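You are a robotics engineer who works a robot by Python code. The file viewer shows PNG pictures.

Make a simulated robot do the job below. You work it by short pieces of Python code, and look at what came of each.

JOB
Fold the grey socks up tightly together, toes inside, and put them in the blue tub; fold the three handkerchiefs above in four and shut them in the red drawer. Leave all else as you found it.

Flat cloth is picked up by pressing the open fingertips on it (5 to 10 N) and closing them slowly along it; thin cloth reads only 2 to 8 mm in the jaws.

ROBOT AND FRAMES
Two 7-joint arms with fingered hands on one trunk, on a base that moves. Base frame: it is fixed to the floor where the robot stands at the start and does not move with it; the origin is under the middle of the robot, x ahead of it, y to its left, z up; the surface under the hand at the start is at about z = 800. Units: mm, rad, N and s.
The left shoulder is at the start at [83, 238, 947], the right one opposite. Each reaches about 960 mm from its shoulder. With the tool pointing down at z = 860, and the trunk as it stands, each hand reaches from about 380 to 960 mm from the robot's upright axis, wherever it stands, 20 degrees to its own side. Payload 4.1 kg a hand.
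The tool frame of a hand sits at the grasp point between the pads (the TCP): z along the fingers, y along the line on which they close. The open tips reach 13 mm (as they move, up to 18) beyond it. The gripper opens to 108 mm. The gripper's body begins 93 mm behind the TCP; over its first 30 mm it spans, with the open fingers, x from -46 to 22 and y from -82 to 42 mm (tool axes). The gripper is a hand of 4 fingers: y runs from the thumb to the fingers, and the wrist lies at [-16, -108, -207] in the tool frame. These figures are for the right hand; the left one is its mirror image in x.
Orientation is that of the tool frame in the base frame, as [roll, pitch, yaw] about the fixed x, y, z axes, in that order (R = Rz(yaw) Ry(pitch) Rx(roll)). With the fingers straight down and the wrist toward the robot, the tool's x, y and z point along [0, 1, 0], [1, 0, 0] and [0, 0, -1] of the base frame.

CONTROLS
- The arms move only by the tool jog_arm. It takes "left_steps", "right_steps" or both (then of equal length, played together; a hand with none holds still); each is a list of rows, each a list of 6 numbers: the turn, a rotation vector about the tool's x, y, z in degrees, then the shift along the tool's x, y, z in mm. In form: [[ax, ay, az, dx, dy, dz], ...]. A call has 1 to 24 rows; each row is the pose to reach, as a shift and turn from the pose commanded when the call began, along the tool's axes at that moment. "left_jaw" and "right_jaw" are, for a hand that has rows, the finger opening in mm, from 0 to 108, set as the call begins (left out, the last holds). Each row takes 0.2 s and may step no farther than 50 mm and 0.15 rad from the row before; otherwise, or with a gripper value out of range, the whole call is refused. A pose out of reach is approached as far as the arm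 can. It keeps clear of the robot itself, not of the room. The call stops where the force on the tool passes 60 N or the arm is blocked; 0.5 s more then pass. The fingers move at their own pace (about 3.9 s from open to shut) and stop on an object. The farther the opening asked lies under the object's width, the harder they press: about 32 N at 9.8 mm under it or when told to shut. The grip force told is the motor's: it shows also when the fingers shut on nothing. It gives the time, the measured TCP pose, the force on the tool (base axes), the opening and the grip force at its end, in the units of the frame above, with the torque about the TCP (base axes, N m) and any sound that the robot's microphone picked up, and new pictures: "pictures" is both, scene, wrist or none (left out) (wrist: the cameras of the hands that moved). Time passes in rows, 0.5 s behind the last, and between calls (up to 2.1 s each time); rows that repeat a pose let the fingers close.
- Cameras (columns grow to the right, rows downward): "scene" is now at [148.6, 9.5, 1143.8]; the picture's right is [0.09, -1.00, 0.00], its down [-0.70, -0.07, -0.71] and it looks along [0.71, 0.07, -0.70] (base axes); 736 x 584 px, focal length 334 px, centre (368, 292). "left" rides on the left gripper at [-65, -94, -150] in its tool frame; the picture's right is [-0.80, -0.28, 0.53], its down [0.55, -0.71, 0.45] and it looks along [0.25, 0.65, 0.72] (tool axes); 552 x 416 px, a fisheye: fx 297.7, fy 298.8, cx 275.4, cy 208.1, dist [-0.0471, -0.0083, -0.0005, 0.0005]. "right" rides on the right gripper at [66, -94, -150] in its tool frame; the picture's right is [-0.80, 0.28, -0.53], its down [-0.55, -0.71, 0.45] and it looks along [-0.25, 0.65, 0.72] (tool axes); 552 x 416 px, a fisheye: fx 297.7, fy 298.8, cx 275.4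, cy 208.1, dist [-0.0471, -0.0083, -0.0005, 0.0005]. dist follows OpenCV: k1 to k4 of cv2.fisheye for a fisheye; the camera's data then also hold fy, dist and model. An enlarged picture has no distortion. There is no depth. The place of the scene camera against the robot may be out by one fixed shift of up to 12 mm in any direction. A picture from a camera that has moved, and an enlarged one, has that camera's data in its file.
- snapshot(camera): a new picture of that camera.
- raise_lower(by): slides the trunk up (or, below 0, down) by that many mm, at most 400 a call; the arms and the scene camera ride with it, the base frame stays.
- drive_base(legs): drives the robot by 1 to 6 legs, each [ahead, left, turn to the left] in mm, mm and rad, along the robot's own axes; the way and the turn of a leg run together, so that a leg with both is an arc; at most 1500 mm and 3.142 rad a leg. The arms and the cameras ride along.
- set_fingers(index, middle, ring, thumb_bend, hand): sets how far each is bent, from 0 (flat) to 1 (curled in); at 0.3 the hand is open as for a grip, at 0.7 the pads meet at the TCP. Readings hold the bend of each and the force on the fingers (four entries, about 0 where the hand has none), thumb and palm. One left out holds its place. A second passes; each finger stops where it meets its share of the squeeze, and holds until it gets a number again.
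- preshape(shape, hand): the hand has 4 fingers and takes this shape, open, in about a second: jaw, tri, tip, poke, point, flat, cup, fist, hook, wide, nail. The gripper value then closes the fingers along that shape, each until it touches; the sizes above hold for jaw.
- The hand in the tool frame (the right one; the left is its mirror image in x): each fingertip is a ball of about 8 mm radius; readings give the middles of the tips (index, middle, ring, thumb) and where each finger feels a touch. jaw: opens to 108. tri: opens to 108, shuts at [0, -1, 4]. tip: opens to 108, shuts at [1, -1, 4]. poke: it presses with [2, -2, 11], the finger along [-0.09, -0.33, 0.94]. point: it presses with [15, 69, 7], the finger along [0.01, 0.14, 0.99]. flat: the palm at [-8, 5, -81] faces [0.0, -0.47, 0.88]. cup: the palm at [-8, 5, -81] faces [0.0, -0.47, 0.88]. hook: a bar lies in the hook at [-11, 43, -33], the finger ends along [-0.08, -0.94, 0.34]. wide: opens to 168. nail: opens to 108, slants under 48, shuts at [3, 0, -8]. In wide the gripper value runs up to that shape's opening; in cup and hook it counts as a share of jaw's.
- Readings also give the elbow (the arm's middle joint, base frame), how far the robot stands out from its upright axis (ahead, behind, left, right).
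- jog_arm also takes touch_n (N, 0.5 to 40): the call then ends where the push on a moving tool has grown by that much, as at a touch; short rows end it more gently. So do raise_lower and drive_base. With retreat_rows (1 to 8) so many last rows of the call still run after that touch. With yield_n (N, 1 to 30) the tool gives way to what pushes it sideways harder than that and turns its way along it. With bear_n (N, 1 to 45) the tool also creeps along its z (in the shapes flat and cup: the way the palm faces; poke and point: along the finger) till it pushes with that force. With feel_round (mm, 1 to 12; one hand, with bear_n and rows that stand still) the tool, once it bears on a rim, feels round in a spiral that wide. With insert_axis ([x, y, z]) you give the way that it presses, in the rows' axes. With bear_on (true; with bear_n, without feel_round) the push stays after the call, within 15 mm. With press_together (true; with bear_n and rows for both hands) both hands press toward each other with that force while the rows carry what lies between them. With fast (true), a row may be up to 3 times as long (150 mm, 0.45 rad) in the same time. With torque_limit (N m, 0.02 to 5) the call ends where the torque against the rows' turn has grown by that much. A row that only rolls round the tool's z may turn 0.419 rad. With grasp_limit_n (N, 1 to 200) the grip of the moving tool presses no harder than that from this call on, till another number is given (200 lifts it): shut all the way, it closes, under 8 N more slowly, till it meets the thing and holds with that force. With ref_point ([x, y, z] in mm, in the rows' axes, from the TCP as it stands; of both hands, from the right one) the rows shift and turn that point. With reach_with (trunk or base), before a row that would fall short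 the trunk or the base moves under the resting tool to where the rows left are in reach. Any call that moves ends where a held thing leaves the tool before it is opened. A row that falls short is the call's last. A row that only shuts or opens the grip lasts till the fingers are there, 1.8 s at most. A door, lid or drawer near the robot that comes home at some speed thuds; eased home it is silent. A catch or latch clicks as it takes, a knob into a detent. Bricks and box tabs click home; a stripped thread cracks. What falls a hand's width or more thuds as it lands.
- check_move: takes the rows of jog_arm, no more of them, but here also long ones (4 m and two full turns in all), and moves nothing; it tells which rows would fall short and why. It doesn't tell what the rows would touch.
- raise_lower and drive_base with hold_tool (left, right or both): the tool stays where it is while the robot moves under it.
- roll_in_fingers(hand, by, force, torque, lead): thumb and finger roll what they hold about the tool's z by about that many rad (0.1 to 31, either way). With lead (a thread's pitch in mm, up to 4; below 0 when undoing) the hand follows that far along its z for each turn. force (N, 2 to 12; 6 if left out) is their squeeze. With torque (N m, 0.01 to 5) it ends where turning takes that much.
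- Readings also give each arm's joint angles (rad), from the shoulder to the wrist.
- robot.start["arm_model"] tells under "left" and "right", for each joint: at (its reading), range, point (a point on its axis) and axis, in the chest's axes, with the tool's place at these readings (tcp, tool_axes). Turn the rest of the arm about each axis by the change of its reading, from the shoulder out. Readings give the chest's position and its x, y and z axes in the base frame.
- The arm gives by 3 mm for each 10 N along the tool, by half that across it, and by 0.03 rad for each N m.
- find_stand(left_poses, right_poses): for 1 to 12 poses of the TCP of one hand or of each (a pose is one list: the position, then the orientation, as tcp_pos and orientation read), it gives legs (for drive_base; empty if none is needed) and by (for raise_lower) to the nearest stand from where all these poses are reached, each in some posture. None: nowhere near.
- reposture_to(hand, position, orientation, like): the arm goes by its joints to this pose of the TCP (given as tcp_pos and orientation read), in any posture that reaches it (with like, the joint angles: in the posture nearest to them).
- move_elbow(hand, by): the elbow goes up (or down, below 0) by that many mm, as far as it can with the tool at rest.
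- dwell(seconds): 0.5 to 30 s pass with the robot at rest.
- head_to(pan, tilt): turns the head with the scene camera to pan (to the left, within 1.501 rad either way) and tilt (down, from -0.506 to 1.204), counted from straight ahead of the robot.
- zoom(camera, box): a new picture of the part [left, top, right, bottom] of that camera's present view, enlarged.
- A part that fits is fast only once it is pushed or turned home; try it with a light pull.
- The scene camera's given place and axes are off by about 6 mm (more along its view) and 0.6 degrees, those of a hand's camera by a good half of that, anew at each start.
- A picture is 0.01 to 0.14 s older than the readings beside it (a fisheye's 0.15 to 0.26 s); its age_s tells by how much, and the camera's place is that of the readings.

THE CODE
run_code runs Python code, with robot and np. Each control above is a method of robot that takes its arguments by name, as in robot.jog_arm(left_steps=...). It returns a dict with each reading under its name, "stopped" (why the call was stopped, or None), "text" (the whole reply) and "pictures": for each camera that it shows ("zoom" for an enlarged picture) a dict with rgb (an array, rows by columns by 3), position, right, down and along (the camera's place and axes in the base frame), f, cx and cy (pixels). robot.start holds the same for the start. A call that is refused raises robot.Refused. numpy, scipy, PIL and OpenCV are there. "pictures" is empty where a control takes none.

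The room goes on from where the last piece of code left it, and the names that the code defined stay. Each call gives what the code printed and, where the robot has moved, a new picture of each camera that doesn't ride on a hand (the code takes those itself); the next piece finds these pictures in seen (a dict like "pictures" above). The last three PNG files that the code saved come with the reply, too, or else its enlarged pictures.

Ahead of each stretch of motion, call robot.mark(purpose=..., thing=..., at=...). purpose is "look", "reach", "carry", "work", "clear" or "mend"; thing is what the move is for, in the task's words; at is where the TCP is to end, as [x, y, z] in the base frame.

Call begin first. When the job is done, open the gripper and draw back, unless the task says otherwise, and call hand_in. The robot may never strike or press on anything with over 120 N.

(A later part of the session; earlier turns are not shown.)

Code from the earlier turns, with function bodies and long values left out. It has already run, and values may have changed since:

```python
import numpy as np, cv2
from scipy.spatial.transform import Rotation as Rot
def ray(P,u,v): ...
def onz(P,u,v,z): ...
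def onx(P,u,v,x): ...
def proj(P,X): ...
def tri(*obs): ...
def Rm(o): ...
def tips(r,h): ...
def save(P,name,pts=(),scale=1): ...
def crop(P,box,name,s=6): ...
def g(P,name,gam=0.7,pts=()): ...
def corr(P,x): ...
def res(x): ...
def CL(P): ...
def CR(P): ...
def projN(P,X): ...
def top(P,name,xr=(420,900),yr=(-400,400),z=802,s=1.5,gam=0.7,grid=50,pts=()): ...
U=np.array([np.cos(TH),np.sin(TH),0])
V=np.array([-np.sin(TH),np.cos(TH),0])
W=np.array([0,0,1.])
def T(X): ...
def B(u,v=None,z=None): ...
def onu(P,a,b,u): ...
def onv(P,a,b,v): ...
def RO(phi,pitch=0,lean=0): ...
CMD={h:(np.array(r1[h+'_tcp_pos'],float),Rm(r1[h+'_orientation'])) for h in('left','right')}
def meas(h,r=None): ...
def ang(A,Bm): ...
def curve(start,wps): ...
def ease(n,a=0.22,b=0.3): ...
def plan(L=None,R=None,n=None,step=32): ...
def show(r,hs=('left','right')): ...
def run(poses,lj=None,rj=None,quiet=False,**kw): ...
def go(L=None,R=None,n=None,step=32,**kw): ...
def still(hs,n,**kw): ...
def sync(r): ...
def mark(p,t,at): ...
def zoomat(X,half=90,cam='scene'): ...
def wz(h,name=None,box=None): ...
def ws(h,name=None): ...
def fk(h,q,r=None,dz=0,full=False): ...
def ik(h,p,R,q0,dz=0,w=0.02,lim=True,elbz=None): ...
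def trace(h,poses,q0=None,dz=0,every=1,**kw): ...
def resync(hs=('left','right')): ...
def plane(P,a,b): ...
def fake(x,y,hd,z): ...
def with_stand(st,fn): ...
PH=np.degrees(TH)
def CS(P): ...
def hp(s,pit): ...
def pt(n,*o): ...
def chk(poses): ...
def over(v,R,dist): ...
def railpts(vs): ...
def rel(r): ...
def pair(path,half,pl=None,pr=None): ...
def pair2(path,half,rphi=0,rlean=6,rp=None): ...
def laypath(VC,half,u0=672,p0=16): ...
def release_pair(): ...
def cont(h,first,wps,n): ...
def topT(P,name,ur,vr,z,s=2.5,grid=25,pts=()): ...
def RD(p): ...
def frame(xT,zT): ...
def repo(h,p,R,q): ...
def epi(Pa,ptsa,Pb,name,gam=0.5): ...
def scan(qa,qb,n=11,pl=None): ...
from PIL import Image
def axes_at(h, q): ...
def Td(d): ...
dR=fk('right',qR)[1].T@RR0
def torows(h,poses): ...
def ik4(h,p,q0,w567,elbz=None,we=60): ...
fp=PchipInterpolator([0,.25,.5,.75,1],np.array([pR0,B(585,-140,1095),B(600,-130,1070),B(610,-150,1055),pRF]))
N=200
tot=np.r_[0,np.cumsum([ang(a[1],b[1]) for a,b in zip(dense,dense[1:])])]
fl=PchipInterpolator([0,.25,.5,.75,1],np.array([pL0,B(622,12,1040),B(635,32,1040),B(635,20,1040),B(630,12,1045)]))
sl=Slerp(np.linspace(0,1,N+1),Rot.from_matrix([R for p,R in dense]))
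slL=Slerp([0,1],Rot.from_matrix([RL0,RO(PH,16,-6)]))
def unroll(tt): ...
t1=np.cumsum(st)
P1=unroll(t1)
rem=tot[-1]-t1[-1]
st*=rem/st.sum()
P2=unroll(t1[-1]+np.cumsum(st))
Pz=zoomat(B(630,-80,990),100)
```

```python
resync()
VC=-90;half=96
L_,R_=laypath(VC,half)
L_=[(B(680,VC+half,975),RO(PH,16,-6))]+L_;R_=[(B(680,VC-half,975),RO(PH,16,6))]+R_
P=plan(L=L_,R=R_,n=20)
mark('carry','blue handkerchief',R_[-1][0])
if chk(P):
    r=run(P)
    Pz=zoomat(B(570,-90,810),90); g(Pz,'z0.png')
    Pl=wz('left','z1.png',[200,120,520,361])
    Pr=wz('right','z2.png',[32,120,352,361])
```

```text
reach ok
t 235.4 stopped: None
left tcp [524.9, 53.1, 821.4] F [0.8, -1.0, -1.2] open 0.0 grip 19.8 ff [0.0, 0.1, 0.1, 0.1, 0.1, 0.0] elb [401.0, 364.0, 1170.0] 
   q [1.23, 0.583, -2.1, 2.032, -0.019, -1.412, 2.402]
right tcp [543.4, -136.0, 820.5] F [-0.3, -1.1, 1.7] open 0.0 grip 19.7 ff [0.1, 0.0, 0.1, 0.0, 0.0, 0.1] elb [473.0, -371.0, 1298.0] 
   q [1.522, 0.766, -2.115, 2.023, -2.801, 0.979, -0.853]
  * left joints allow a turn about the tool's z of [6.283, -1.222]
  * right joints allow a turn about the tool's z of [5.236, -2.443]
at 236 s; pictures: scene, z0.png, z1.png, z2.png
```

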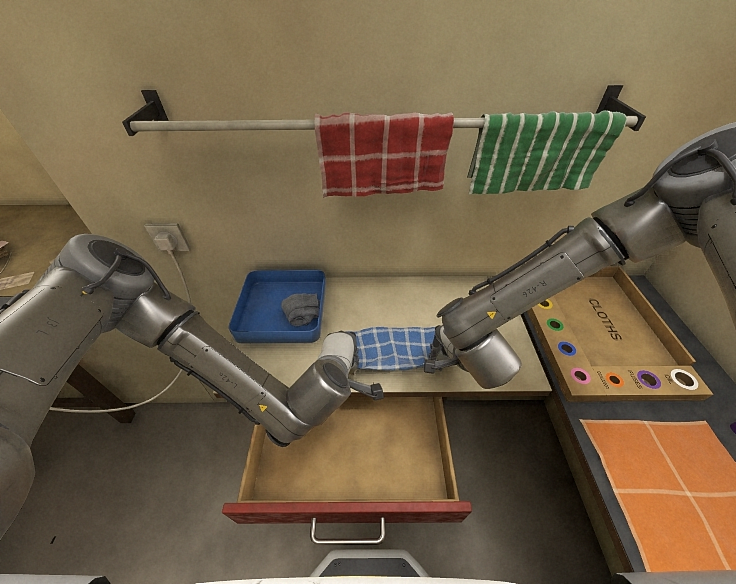

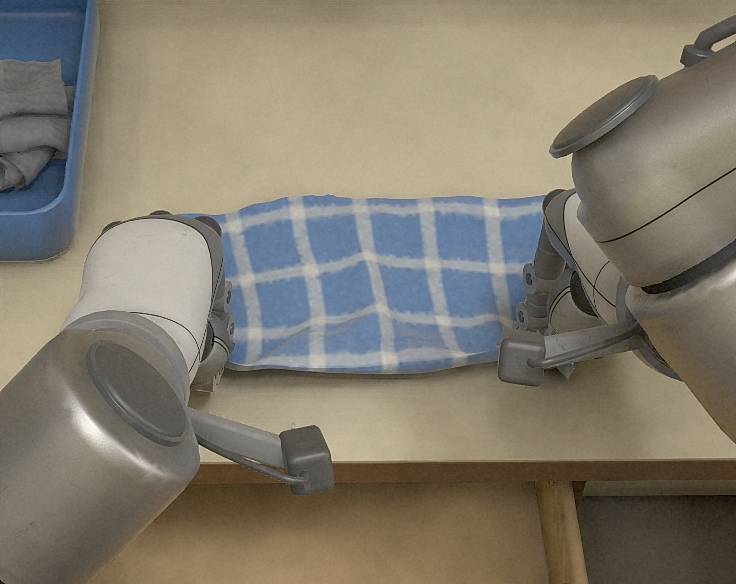

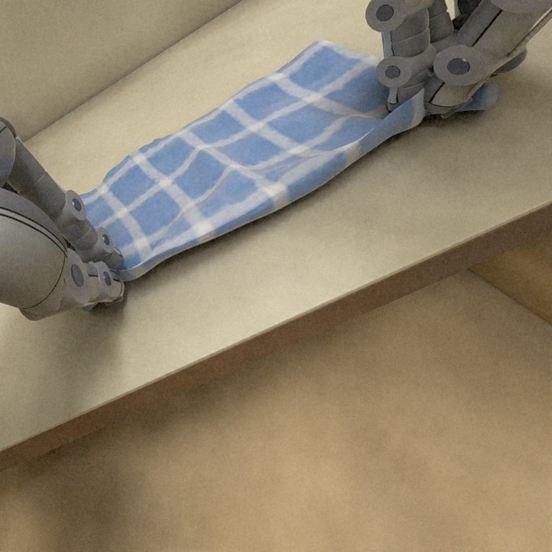

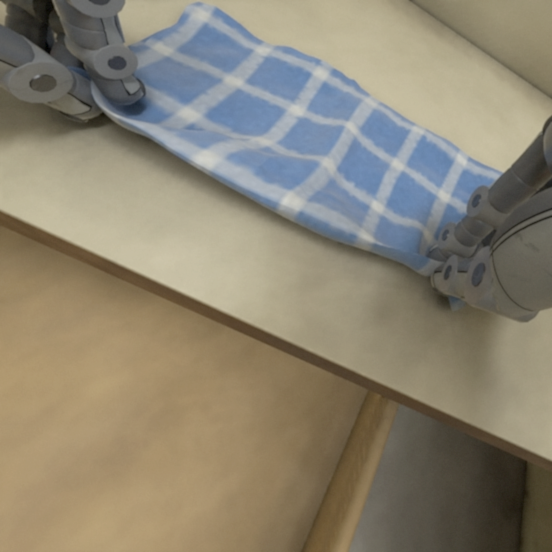

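```python
resync()
def RDL(p=0,l=-4): return RO(PH-90,p,l)
def RDR(p=0,l=4): return RO(PH+90,p,l)
print('L z',Td(RDL()[:,2]).round(3),'R z',Td(RDR()[:,2]).round(3))
rp=release_pair()
for near in ['left','right']:
    ul,ur=(518,616) if near=='left' else (616,518)
    L=[rp['left'][-1],(B(500,20,880),RO(PH-30,8,-6)),(B(ul,-20,900),RDL()),(B(ul,-90,812),RDL()),(B(ul,-90,980),RDL()),(B(ul-204,40,960),RDL()),(B(ul-204,40,830),RDL()),(B(ul-204,-50,702),RDL()),(B(ul-204,-50,900),RDL())]
    R=[rp['right'][-1],(B(520,-200,880),RO(PH+30,2,6)),(B(ur,-160,900),RDR()),(B(ur,-90,812),RDR()),(B(ur,-90,980),RDR()),(B(ur-204,40,960),RDR()),(B(ur-204,40,830),RDR()),(B(ur-204,-50,702),RDR()),(B(ur-204,-50,900),RDR())]
    print(near,chk({'left':L,'right':R}))
    trace('right',R);trace('left',L)
```

```text
L z [-0.1 -0.  -1. ] R z [-0.1 -0.  -1. ]
reach ok
left True
[ 509 -140  829]  1.50  0.80 -2.09  2.12 -2.81  1.07 -0.86 err 0 0 elb [ 471 -384 1292] wr [ 398 -188 1029]
[ 536 -152  880]  1.63  1.00 -2.13  2.06 -2.81  0.48 -1.36 err 0 0 elb [ 438 -440 1356] wr [ 464 -249 1080]
[ 628 -103  900]  1.81  0.56 -2.44  1.33 -2.81 -0.69 -1.84 err 0 0 elb [ 483 -275 1377] wr [ 668 -208 1105]
[622 -33 812]  1.64  0.37 -2.39  1.14 -2.81 -0.61 -1.82 err 0 0 elb [ 493 -222 1295] wr [ 662 -139 1017]
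[622 -33 980]  1.99  0.50 -2.44  1.39 -2.76 -0.69 -1.71 err 0 0 elb [ 463 -231 1440] wr [ 662 -139 1185]
[407  77 960]  2.07  0.40 -2.17  1.95 -2.55 -0.06 -1.77 err 0 0 elb [ 447 -181 1462] wr [ 447  -28 1165]
[407  77 830]  1.74  0.31 -2.16  1.78 -2.67  0.05 -1.86 err 0 0 elb [ 485 -183 1330] wr [ 447  -28 1035]
[415 -12 702]  1.40  0.42 -2.20  1.61 -2.81 -0.01 -2.07 err 0 0 elb [ 487 -262 1209] wr [ 455 -117  907]
[415 -12 900]  1.87  0.57 -2.23  2.00 -2.64 -0.02 -1.96 err 0 0 elb [ 476 -267 1404] wr [ 455 -117 1105]
[491  51 829]  1.21  0.58 -2.12  2.11 -0.04 -1.50  2.41 err 0 0 elb [ 400  363 1163] wr [ 334   74 1001]
[496  66 880]  1.43  0.83 -2.20  2.15 -0.18 -0.84  2.17 err 0 0 elb [ 387  425 1271] wr [ 389  157 1067]
[518  27 900]  1.59  0.71 -2.17  1.70 -0.28  0.28  1.68 err 0 0 elb [ 417  369 1317] wr [ 538  138 1105]
[524 -42 812]  1.45  0.47 -2.14  1.46 -0.25  0.23  1.66 err 0 0 elb [ 438  302 1234] wr [ 545   68 1017]
[524 -42 980]  1.79  0.62 -2.16  1.71 -0.21  0.31  1.83 err 0 0 elb [ 426  314 1382] wr [ 545   68 1185]
[309  68 960]  1.80  0.90 -2.47  2.41 -0.48 -0.20  1.79 err 0 0 elb [ 374  415 1399] wr [ 330  179 1165]
[309  68 830]  1.45  0.77 -2.41  2.17 -0.58 -0.27  1.73 err 0 0 elb [ 396  411 1267] wr [ 330  179 1035]
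[317 -21 702]  1.20  0.44 -2.31  1.77 -0.52 -0.28  1.74 err 0 0 elb [ 406  322 1138] wr [338  89 907]
[317 -21 900]  1.69  0.57 -2.36  2.26 -0.36 -0.36  1.84 err 0 0 elb [ 435  314 1336] wr [ 338   89 1105]
reach ok
right True
[ 509 -140  829]  1.50  0.80 -2.09  2.12 -2.81  1.07 -0.86 err 0 0 elb [ 471 -384 1292] wr [ 398 -188 1029]
[ 536 -152  880]  1.63  1.00 -2.13  2.06 -2.81  0.48 -1.36 err 0 0 elb [ 438 -440 1356] wr [ 464 -249 1080]
[ 530 -112  900]  1.87  0.70 -2.41  1.73 -2.81 -0.41 -1.92 err 0 0 elb [ 469 -317 1410] wr [ 571 -217 1105]
[524 -42 812]  1.68  0.50 -2.32  1.56 -2.80 -0.31 -1.91 err 0 0 elb [ 492 -262 1325] wr [ 564 -147 1017]
[524 -42 980]  2.07  0.61 -2.39  1.78 -2.74 -0.43 -1.78 err 0 0 elb [ 446 -265 1477] wr [ 564 -147 1185]
[309  68 960]  2.00  0.42 -1.99  2.22 -2.59  0.29 -1.71 err 0 0 elb [ 458 -192 1441] wr [ 349  -37 1165]
[309  68 830]  1.66  0.31 -2.06  2.05 -2.78  0.39 -1.78 err 0 0 elb [ 489 -190 1300] wr [ 349  -37 1035]
[317 -21 702]  1.26  0.49 -2.10  1.85 -2.81  0.27 -2.21 err 0 0 elb [ 473 -306 1167] wr [ 358 -126  907]
[317 -21 900]  1.71  0.66 -2.05  2.26 -2.55  0.32 -2.13 err 0 0 elb [ 484 -310 1355] wr [ 358 -126 1105]
[491  51 829]  1.21  0.58 -2.12  2.11 -0.04 -1.50  2.41 err 0 0 elb [ 400  363 1163] wr [ 334   74 1001]
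[496  66 880]  1.43  0.83 -2.20  2.15 -0.18 -0.84  2.17 err 0 0 elb [ 387  425 1271] wr [ 389  157 1067]
[615  36 900]  1.56  0.61 -2.14  1.32 -0.16  0.55  1.58 err 0 0 elb [ 431  337 1293] wr [ 636  147 1105]
[622 -33 812]  1.42  0.36 -2.14  1.05 -0.11  0.53  1.55 err 0 0 elb [ 441  266 1211] wr [ 642   77 1017]
[622 -33 980]  1.73  0.53 -2.15  1.33 -0.12  0.58  1.73 err 0 0 elb [ 439  290 1350] wr [ 642   77 1185]
[407  77 960]  1.76  0.95 -2.32  2.14 -0.39  0.10  1.74 err 0 0 elb [ 367  429 1390] wr [ 427  188 1165]
[407  77 830]  1.42  0.83 -2.24  1.93 -0.45  0.03  1.63 err 0 0 elb [ 386  426 1268] wr [ 427  188 1035]
[415 -12 702]  1.18  0.49 -2.16  1.56 -0.41  0.00  1.59 err 0 0 elb [ 402  338 1140] wr [435  98 907]
[415 -12 900]  1.66  0.65 -2.26  2.00 -0.31 -0.04  1.78 err 0 0 elb [ 425  344 1335] wr [ 435   98 1105]
at 236 s; pictures: scene
```

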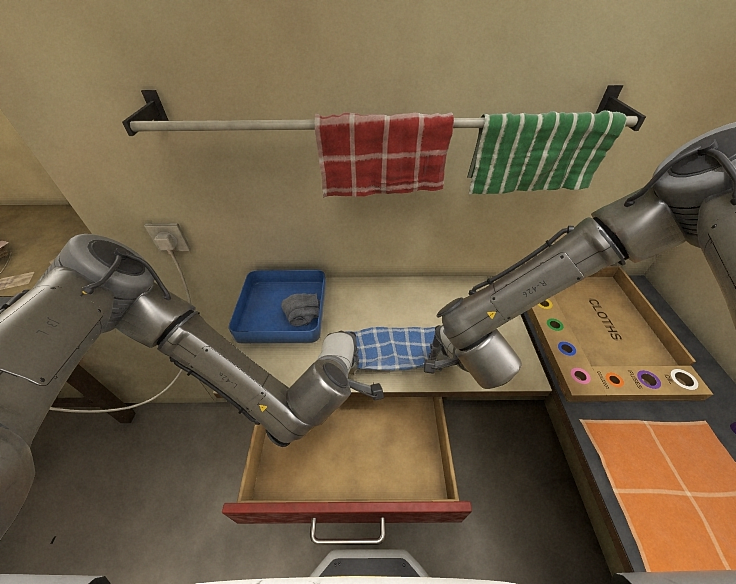

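```python
def RDL(p=0,l=-2): return RO(PH-90,p,l)
def RDR(p=0,l=2): return RO(PH+90,p,l)
for near in ['left','right']:
  ul,ur=(520,615) if near=='left' else (615,520)
  for (v0,v1) in [(195,70),(68,-57),(-180,-55)]:
    L=[rp['left'][-1],(B(500,20,880),RO(PH-30,8,-6)),(B(ul,-20,900),RDL()),(B(ul,-90,812),RDL()),(B(ul,-90,960),RDL()),(B(ul-206,v0,900),RDL()),(B(ul-206,v0,810),RDL()),(B(ul-206,v1,704),RDL()),(B(ul-206,v1,860),RDL())]
    R=[rp['right'][-1],(B(520,-200,880),RO(PH+30,2,6)),(B(ur,-160,900),RDR()),(B(ur,-90,812),RDR()),(B(ur,-90,960),RDR()),(B(ur-206,v0,900),RDR()),(B(ur-206,v0,810),RDR()),(B(ur-206,v1,704),RDR()),(B(ur-206,v1,860),RDR())]
    print(near,v0,end=' ');chk({'left':L,'right':R})
```

```text
left 195 ["right hand would fall short: row 6, 7 (row 6: the arm would meet the robot's body; short by 32.0 mm and 0.0 rad; the last pose is in reach with the trunk moved by -200.0 mm; with reach_with the robot looks for a place from which the rows are in reach)", 'left fingertips at the last pose, as now bent (base frame): [[298.0, 94.0, 856.0], [317.0, 98.0, 855.0], [333.0, 98.0, 859.0], [304.0, 107.0, 855.0]]']
left 68 reach ok
left -180 reach ok
right 195 reach ok
right 68 reach ok
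right -180 reach ok
at 236 s; pictures: scene
```

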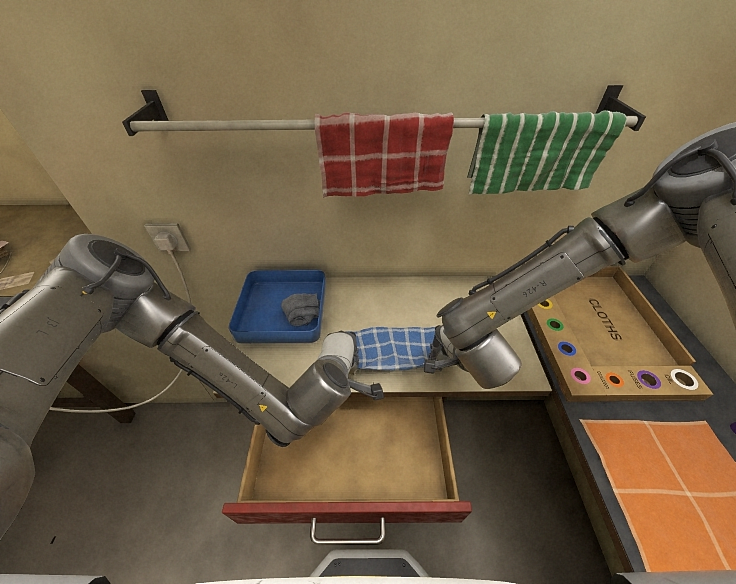

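```python
rp=release_pair()
PL=cont('left',rp['left'],[(B(500,15,870),RO(PH-15,10,-6)),(B(560,20,915),RO(PH-55,4,-4)),(B(615,10,915),RDL())],17)
PR=cont('right',rp['right'],[(B(496,-190,870),RO(PH+15,2,6)),(B(508,-195,915),RO(PH+55,0,4)),(B(520,-190,915),RDR())],17)
P={'left':PL,'right':PR}
print(max(ang(a[1],b[1]) for a,b in zip(PL,PL[1:])))
mark('clear','blue handkerchief',PR[-1][0])
if chk(P):
    r=run(P,lj=44,rj=44)
    Pz=zoomat(B(570,-90,810),90); g(Pz,'z0.png')
    Pl=wz('left','z1.png',[100,150,450,414])
    Pr=wz('right','z2.png',[102,150,452,414])
```

```text
0.11317471588459846
reach ok
t 241.0 stopped: None
left tcp [611.4, 65.8, 915.4] F [-1.5, 1.1, -1.9] open 44.2 grip 0.1 ff [0.0, 0.1, 0.0, 0.0, 0.0, 0.0] elb [416.0, 369.0, 1312.0] 
   q [1.58, 0.703, -2.133, 1.417, -0.199, 0.517, 1.562]
right tcp [535.5, -141.3, 913.9] F [-2.2, -2.7, 0.5] open 43.5 grip 0.0 ff [0.1, 0.0, 0.0, 0.0, 0.0, 0.1] elb [456.0, -337.0, 1429.0] 
   q [1.909, 0.764, -2.459, 1.773, -2.782, -0.414, -2.005]
  * left joints allow a turn about the tool's z of [6.283, -3.84]
  * right joints allow a turn about the tool's z of [6.283, -0.524]
at 241 s; pictures: scene, z0.png, z1.png, z2.png
```

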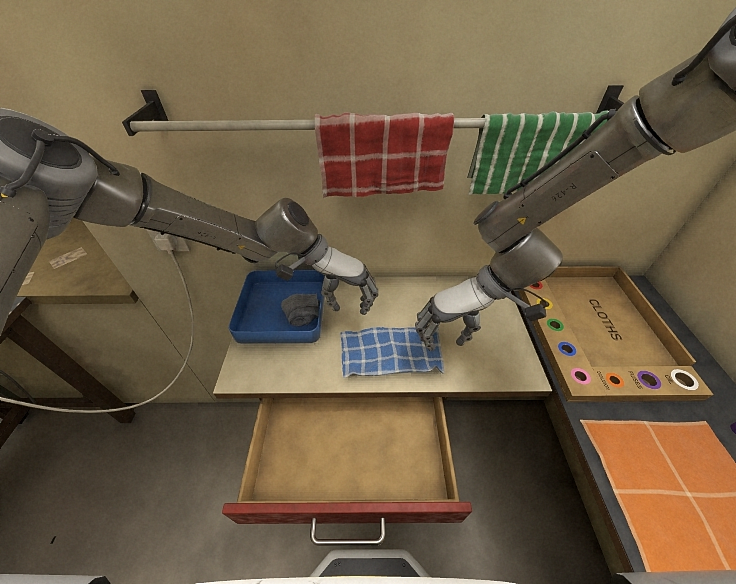

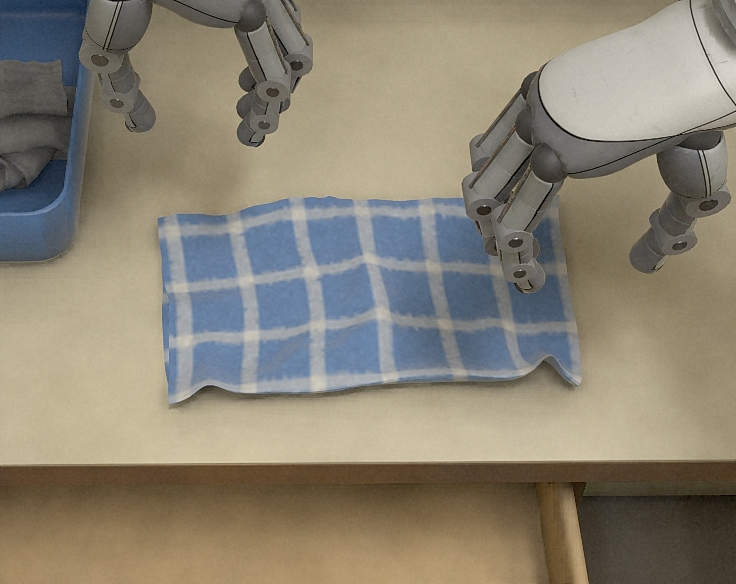

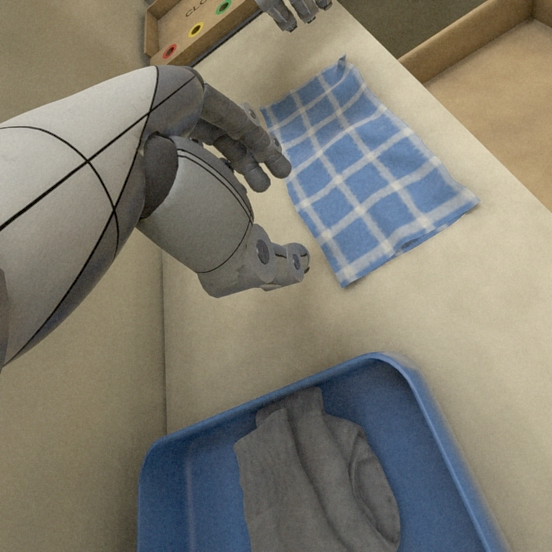

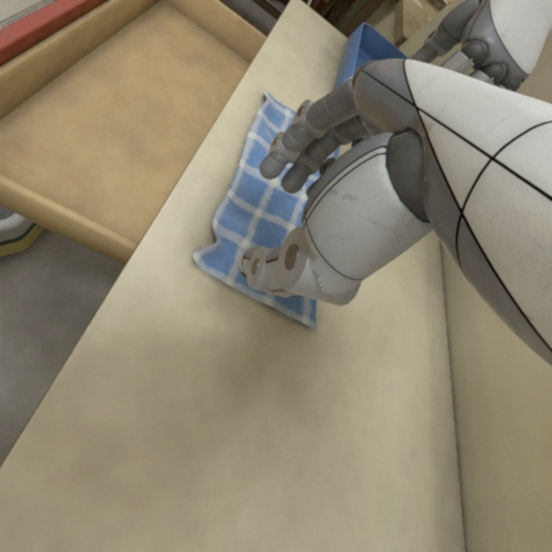

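```python
for nm,(x,y) in dict(FL=(159,217),NL=(168,405),NR=(581,385),FR=(558,197),Fm=(362,199),Nm=(388,383),Lm=(163,320),Rm=(570,290)).items():
    print(nm,T(onz(Pz,x,y,803)))
print('table edge',T(onz(Pz,100,464,800)),T(onz(Pz,700,461,800)))
```

```text
FL [631.8  36.8 803. ]
NL [503.4  25.1 803. ]
NR [ 514.  -203.1  803. ]
FR [ 645.1 -210.   803. ]
Fm [644.6 -88.5 803. ]
Nm [516.1 -96.4 803. ]
Lm [557.9  30.6 803. ]
Rm [ 576.5 -206.8  803. ]
table edge [470.3  59.9 800. ] [ 469.8 -259.8  800. ]
at 241 s; pictures: none, as the robot has not moved
```

```python
resync()
def ridge(uR,vR,uL,vL,n=12):
    P=plan(L=[(B(uL,vL+6,856),RDL()),(B(uL,vL,825),RDL()),(B(uL,vL,811.3),RDL())],R=[(B(uR,vR-6,856),RDR()),(B(uR,vR,825),RDR()),(B(uR,vR,811.3),RDR())],n=n)
    return P
P=ridge(533,-90,627,-87)
mark('reach','blue handkerchief',P['right'][-1][0])
if chk(P):
    r=run(P,lj=52,rj=52)
    for h in('left','right'):print(h,[T(t) for t in tips(r,h)])
    Pz=zoomat(B(570,-90,810),80); g(Pz,'z0.png')
    Pl=wz('left','z1.png');Pr=wz('right','z2.png')
```

```text
reach ok
t 243.7 stopped: None
left tcp [631.8, -30.4, 813.3] F [0.0, 1.1, 1.3] open 51.0 grip 0.0 ff [0.0, 0.1, 0.0, 0.0, 0.1, 0.0] elb [439.0, 271.0, 1213.0] 
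   q [1.417, 0.377, -2.126, 1.066, -0.126, 0.503, 1.534]
right tcp [540.0, -38.8, 813.3] F [-3.2, -1.0, 9.6] open 51.7 grip 0.1 ff [0.0, 0.1, 0.0, 0.0, 0.1, 0.1] elb [490.0, -252.0, 1329.0] 
   q [1.702, 0.48, -2.36, 1.518, -2.653, -0.333, -2.053]
  * left joints allow a turn about the tool's z of [0.524, -1.396]
  * right joints allow a turn about the tool's z of [2.967, -0.873]
left [array([ 618. , -122. ,  809.2]), array([ 636.6, -120.1,  809.3]), array([ 654.2, -122.1,  812.5]), array([628.4, -54. , 809.7])]
right [array([525.4, -54.6, 810.1]), array([543.7, -54.6, 809.5]), array([562.8, -54.7, 812. ]), array([ 536.6, -121.8,  810.2])]
at 244 s; pictures: scene, z0.png, z1.png, z2.png
```

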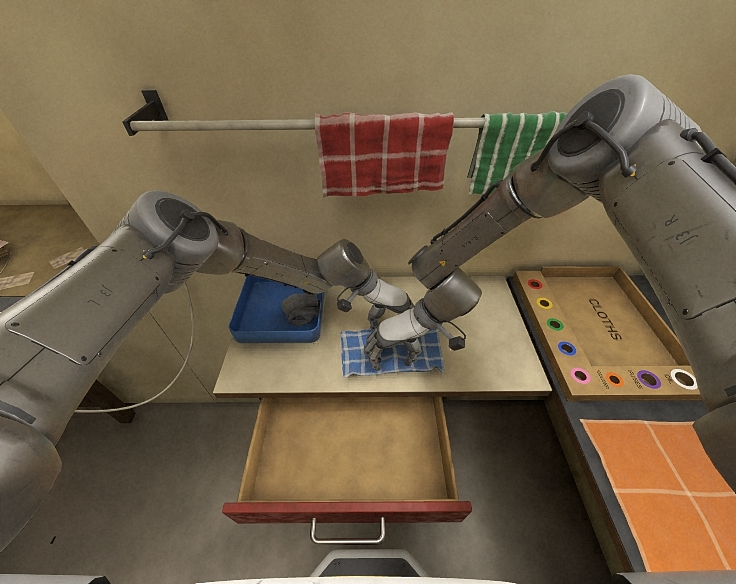

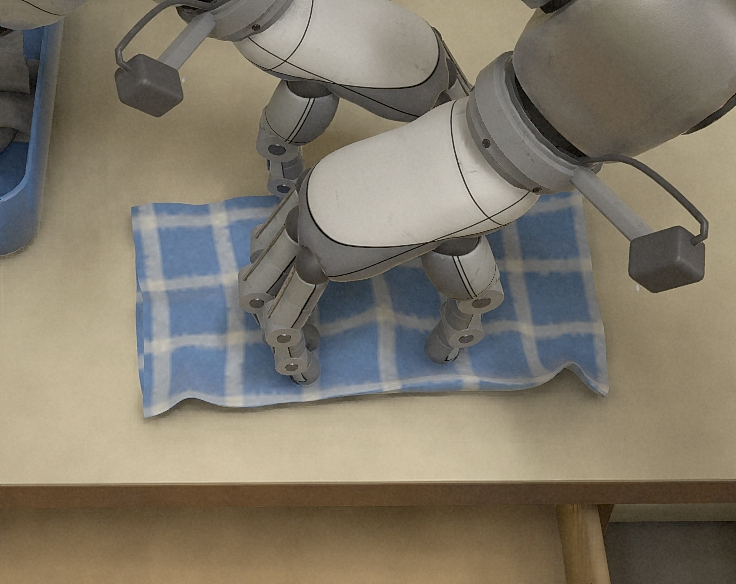

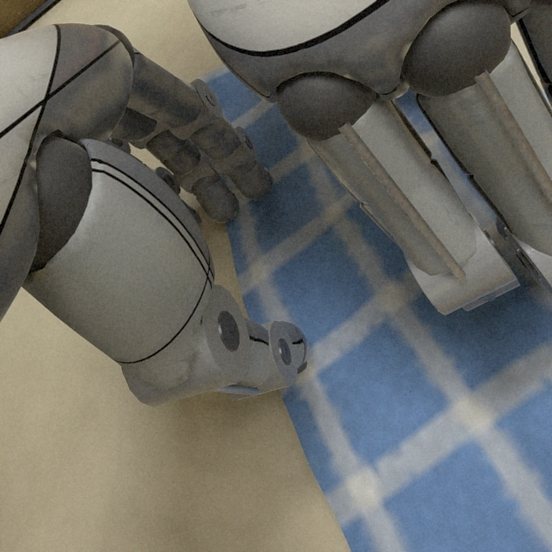

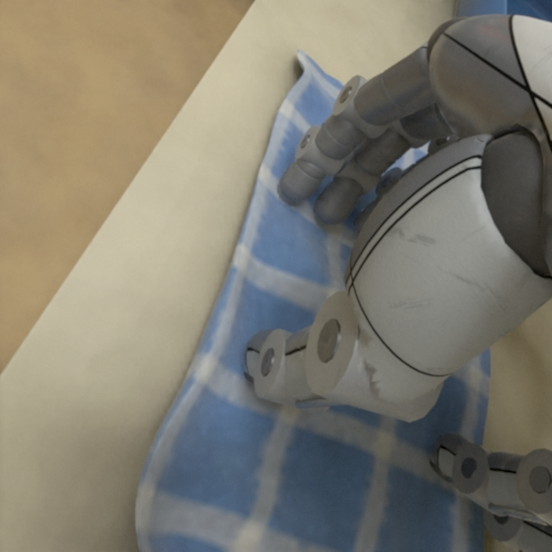

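```python
mark('work','blue handkerchief',CMD['right'][0])
r=still(['left','right'],12,lj=0,rj=0,bear_n=8)
Pz=zoomat(B(570,-90,810),80); g(Pz,'z0.png')
Pl=wz('left','z1.png');Pr=wz('right','z2.png')
for h in('left','right'):print(h,T(CMD[h][0]),[T(t) for t in tips(r,h)])
```

```text
t 249.2 stopped: None
left tcp [632.3, -30.9, 812.8] F [-1.5, -0.3, 8.8] open 0.0 grip 20.3 ff [0.1, 0.0, 0.0, 0.0, 0.0, 0.0] elb [439.0, 270.0, 1212.0] 
   q [1.417, 0.372, -2.126, 1.059, -0.124, 0.504, 1.536]
right tcp [540.8, -39.1, 814.1] F [2.1, -0.6, 9.1] open 0.0 grip 19.9 ff [0.0, 0.1, 0.0, 0.1, 0.0, 0.1] elb [490.0, -252.0, 1330.0] 
   q [1.703, 0.48, -2.36, 1.518, -2.655, -0.333, -2.053]
  * left_mean force [-1.28, 0.68, 8.42]
  * right_mean force [1.34, -0.85, 7.54]
  * left joints allow a turn about the tool's z of [0.698, -1.396]
  * right joints allow a turn about the tool's z of [2.967, -0.873]
left [627.  -88.4 810.2] [array([616.1, -86.6, 810.7]), array([635.4, -87.4, 808.1]), array([653.7, -89.4, 811.6]), array([626.6, -71.8, 810. ])]
right [534.6 -88.1 811.4] [array([525.5, -86.1, 809.7]), array([545.7, -84.7, 809.2]), array([563.3, -87.3, 812.7]), array([533.6, -99.3, 810.7])]
at 249 s; pictures: scene, z0.png, z1.png, z2.png
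```

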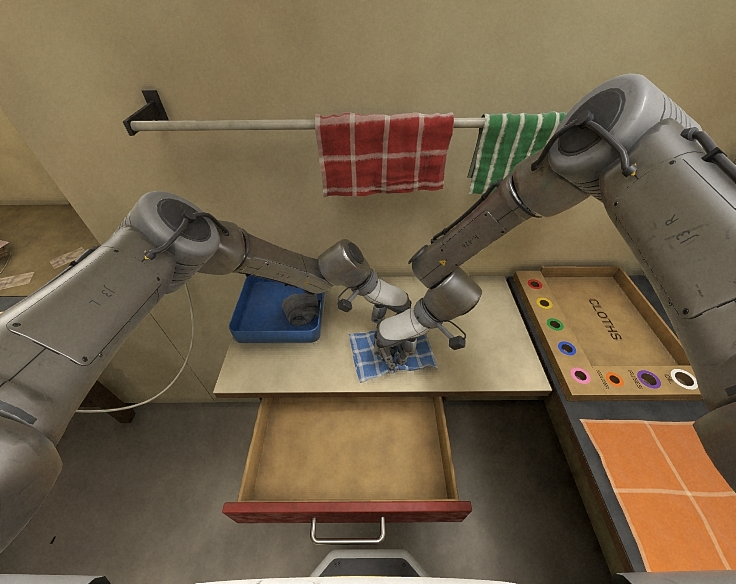

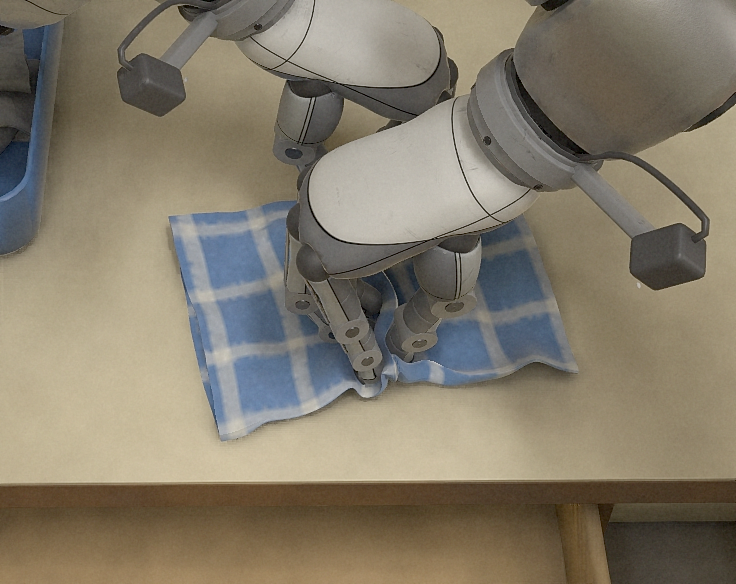

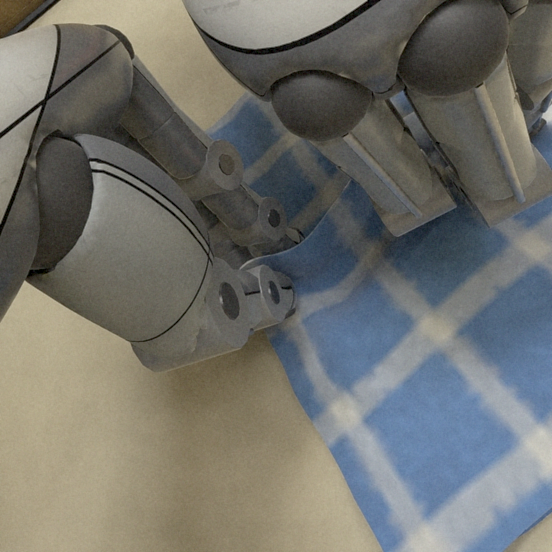

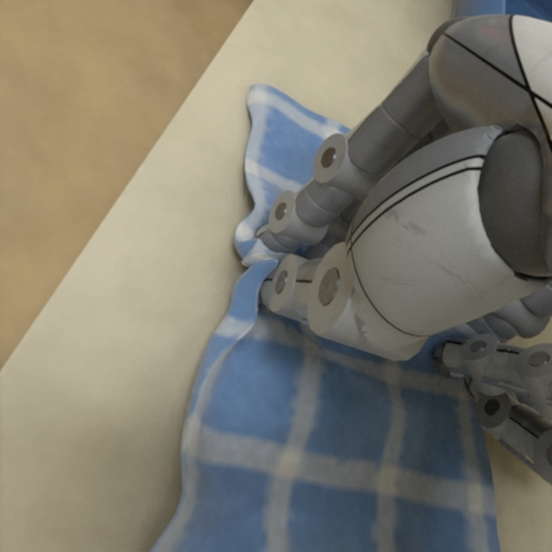

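```python
P=plan(L=[(B(627,-89,840),RDL()),(B(625,-94,900),RDL()),(B(612,-88,965),RDL())],R=[(B(534,-88,840),RDR()),(B(531,-83,900),RDR()),(B(517,-76,965),RDR())],n=13)
mark('work','blue handkerchief',P['right'][-1][0])
if chk(P):
    r=run(P)
    Pz=zoomat(B(560,-80,900),70); g(Pz,'z0.png')
    Pl=wz('left','z1.png',[170,170,490,411]);Pr=wz('right','z2.png',[62,170,382,411])
```

```text
reach ok
t 252.3 stopped: None
left tcp [617.0, -30.2, 963.5] F [-1.7, 0.3, -2.3] open 0.0 grip 20.1 ff [0.1, 0.0, 0.0, 0.1, 0.0, 0.0] elb [435.0, 300.0, 1345.0] 
   q [1.714, 0.55, -2.138, 1.393, -0.154, 0.49, 1.721]
right tcp [521.5, -29.9, 964.3] F [2.6, -2.3, 1.0] open 0.0 grip 20.3 ff [0.1, 0.0, 0.0, 0.0, 0.0, 0.1] elb [447.0, -249.0, 1472.0] 
   q [2.07, 0.571, -2.412, 1.787, -2.587, -0.372, -1.932]
  * left joints allow a turn about the tool's z of [1.396, -1.222]
  * right joints allow a turn about the tool's z of [2.793, -1.047]
at 253 s; pictures: scene, z0.png, z1.png, z2.png
```

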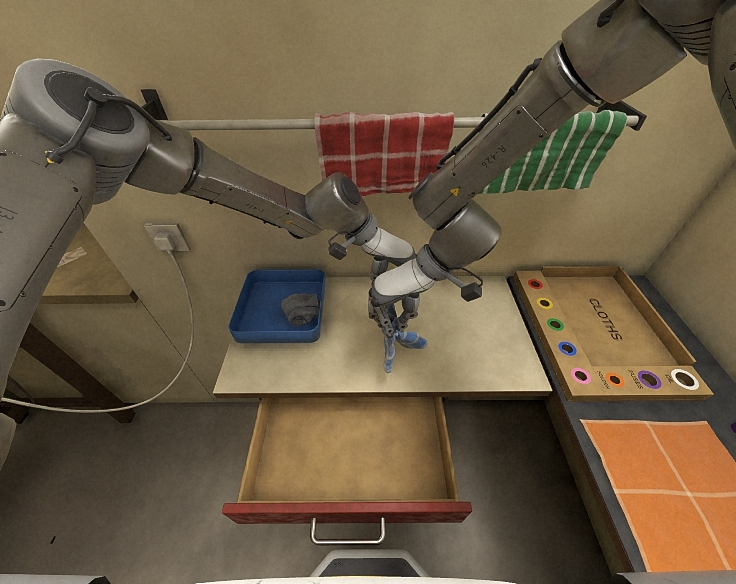

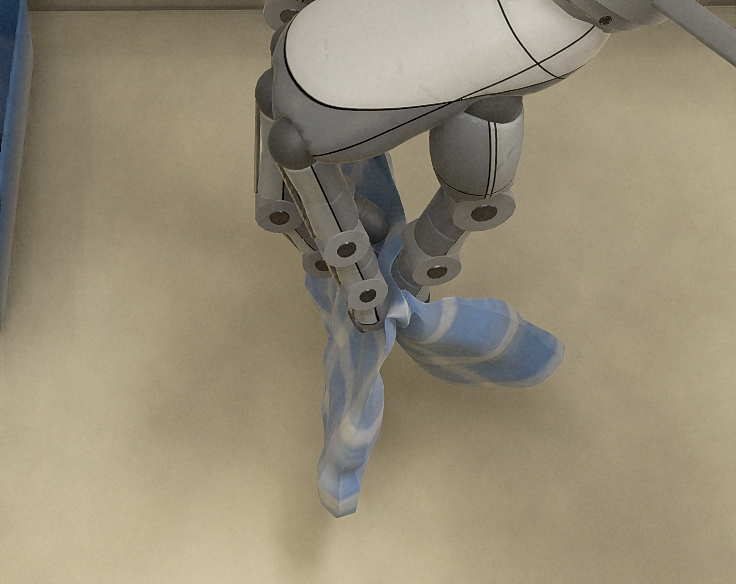

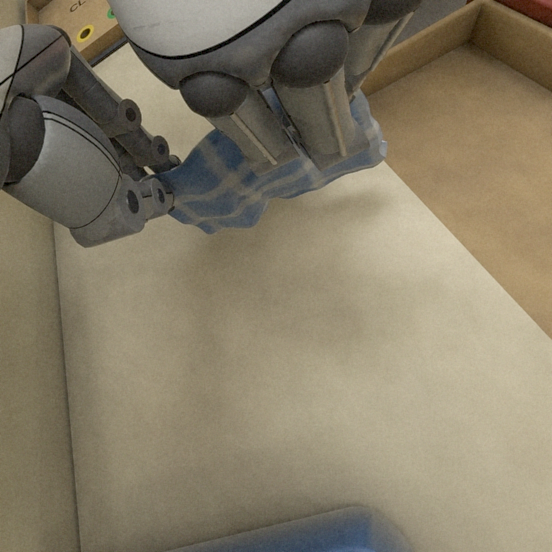

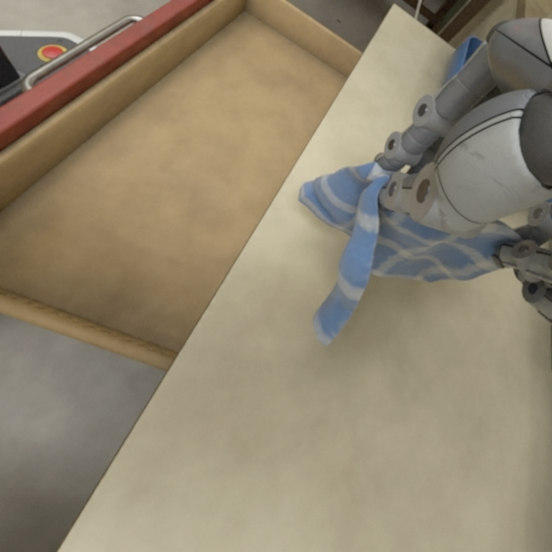

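```python
Pr=wz('right','z2.png',[215,220,385,348])
Pl=wz('left','z1.png',[240,180,420,316])
Pz=zoomat(B(545,-85,900),50); g(Pz,'z0.png')
```

```text
at 253 s; pictures: z2.png, z1.png, z0.png
```

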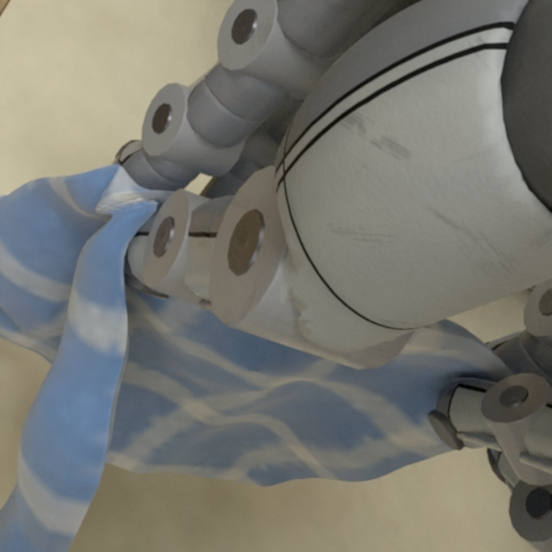

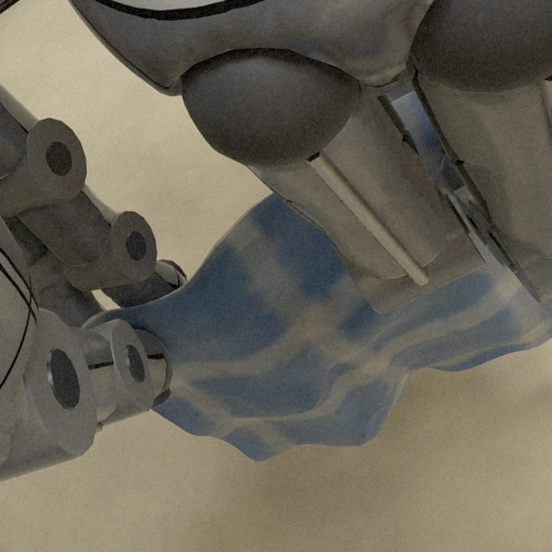

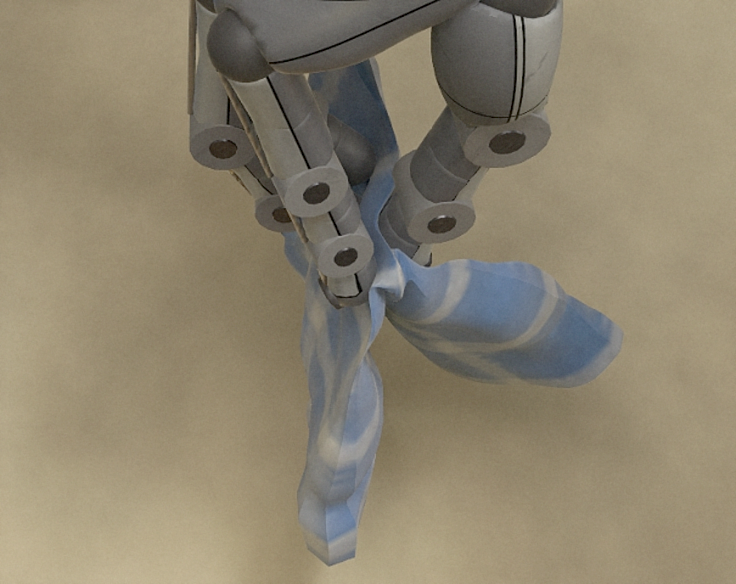

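```python
Prw=wz('right','z2.png',[170,240,350,376])
```

```text
at 253 s; pictures: z2.png
```

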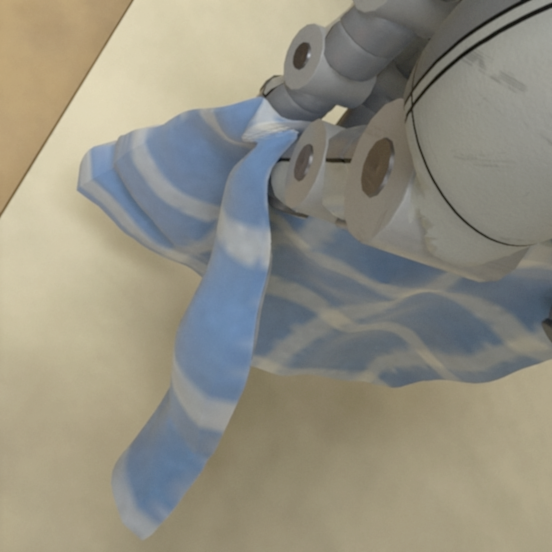

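```python
pt('fin tip',(Pz,621,338),(Prw,142,538))
pt('fin tip2',(Pz,600,375),(Prw,113,480))
pt('left near corner',(Pz,335,565),(Prw,79,185))
pt('fin stripe',(Pz,548,275),(Prw,222,425))
pt('fin stripe0',(Pz,462,262),(Prw,268,255))
print(T(CMD['right'][0]),T(CMD['left'][0]))
```

```text
fin tip [ 535.6 -158.8  890.4] [1.0, 1.0]
fin tip2 [ 522.8 -150.7  891. ] [0.7, 0.7]
left near corner [485.1 -75.3 850.5] [1.5, 1.5]
fin stripe [ 534.5 -134.7  921.2] [1.8, 1.8]
fin stripe0 [ 519.2 -106.2  949.7] [0.2, 0.2]
[517. -76. 965.] [612. -88. 965.]
at 253 s; pictures: none, as the robot has not moved
```

```python
def side(P,name,v,ur=(470,660),zr=(830,1000),s=4,gam=0.6,flip=False):
    uu,zz=np.meshgrid(np.arange(ur[0],ur[1],1/s),np.arange(zr[1],zr[0],-1/s))
    X=uu[...,None]*U+v*V+zz[...,None]*W+B(0,0,0)
    uv=projN(P,X.reshape(-1,3)).reshape(*uu.shape,2).astype(np.float32)
    im=cv2.remap(np.clip((P['rgb']/255.)**gam*255,0,255).astype(np.uint8),uv[...,0],uv[...,1],cv2.INTER_CUBIC)
    for u in range(int(np.ceil(ur[0]/25)*25),ur[1],25):
        x=int((u-ur[0])*s);cv2.line(im,(x,0),(x,8),(255,255,0));cv2.putText(im,str(u),(x-12,20),0,.4,(255,255,0))
    for z in range(int(np.ceil(zr[0]/25)*25),zr[1],25):
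        y=int((zr[1]-z)*s);cv2.line(im,(0,y),(8,y),(255,255,0));cv2.putText(im,str(z),(10,y+4),0,.4,(255,255,0))
    Image.fromarray(im).save(name)
Pr2=wz('right',None,[170,220,420,408]);Pl2=wz('left',None,[230,170,430,321])
side(Pr2,'a.png',-86);side(Pl2,'b.png',-76)
```

```text
at 253 s; pictures: a.png, b.png
```

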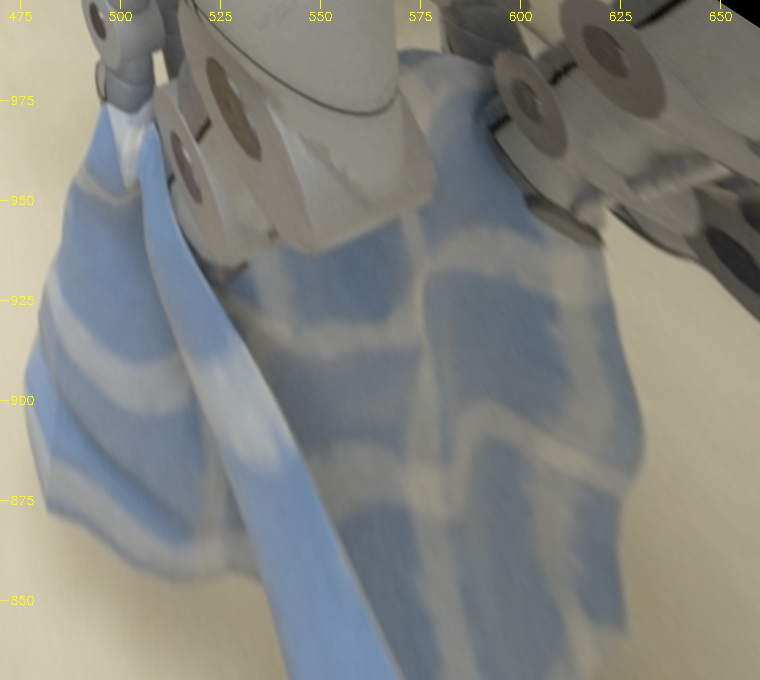

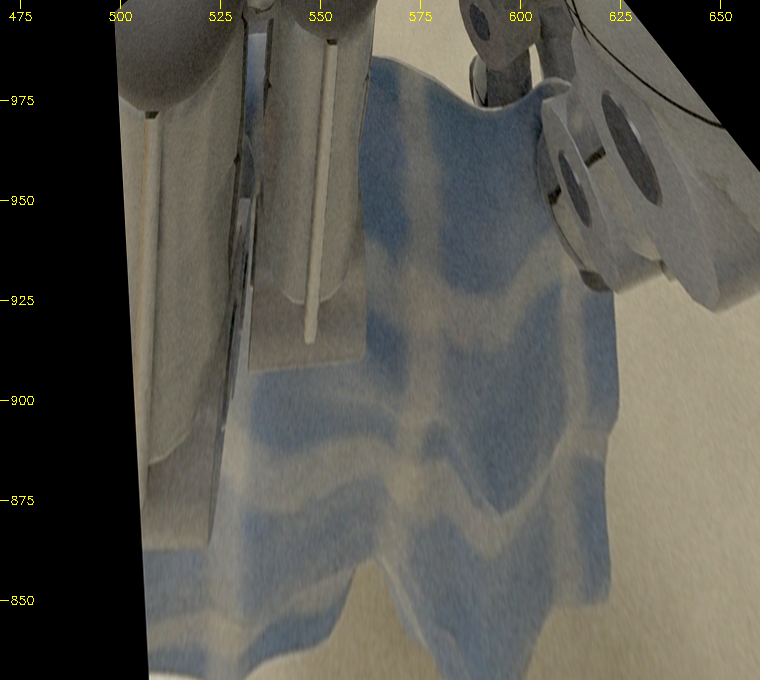

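```python
resync()
FLOOR=688
def drawerpath(vend,sg,un=318,uf=412,dl=-7,dr=5,tilt=10,hend=21):
    L=[];R=[];v0=vend-sg*119
    for x,h,f in[(0,108,0),(55,65,.4),(98,34,.8),(119,hend,1)]:
        L.append((B(uf,v0+sg*x+dl,FLOOR+h),RDL(sg*tilt*f,0)));R.append((B(un,v0+sg*x+dr,FLOOR+h),RDR(-sg*tilt*f,0)))
    return L,R,v0
L_,R_,v0=drawerpath(32,1)
L_=[(B(480,v0-7,955),RDL(0,-1)),(B(414,v0-7,890),RDL(0,0))]+L_
R_=[(B(386,v0+5,955),RDR(0,1)),(B(320,v0+5,890),RDR(0,0))]+R_
P=plan(L=L_,R=R_,n=24)
print([round(np.linalg.norm(a[0]-b[0])) for a,b in zip(P['left'],P['right'])])
print(Td(L_[-1][1][:,2]),Td(R_[-1][1][:,2]))
mark('carry','blue handkerchief',P['right'][-1][0])
if chk(P):
    r=run(P)
    Pz=zoomat(B(365,0,700),75); g(Pz,'z0.png')
    Pl=wz('left','z1.png',[170,170,490,411]);Pr=wz('right','z2.png',[62,170,382,411])
```

```text
[96, 96, 96, 96, 96, 96, 95, 96, 95, 95, 95, 95, 95, 95, 95, 95, 95, 95, 95, 95, 95, 95, 95, 95]
[ 0.  -0.2 -1. ] [ 0.  -0.2 -1. ]
reach ok
t 258.6 stopped: None
left tcp [408.1, 59.7, 709.1] F [-0.2, 0.5, -2.1] open 0.0 grip 19.8 ff [0.1, 0.1, 0.1, 0.0, 0.1, 0.1] elb [303.0, 452.0, 1093.0] 
   q [0.864, 0.782, -1.831, 1.623, -0.592, 0.14, 1.353]
right tcp [313.9, 66.0, 708.9] F [-0.7, -1.8, 0.9] open 0.0 grip 20.1 ff [0.0, 0.0, 0.1, 0.0, 0.0, 0.1] elb [470.0, -197.0, 1168.0] 
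   q [1.337, 0.229, -2.03, 1.714, -2.402, 0.496, -2.442]
  * left joints allow a turn about the tool's z of [2.269, -1.222]
  * right joints allow a turn about the tool's z of [2.793, -0.349]
at 259 s; pictures: scene, z0.png, z1.png, z2.png
```

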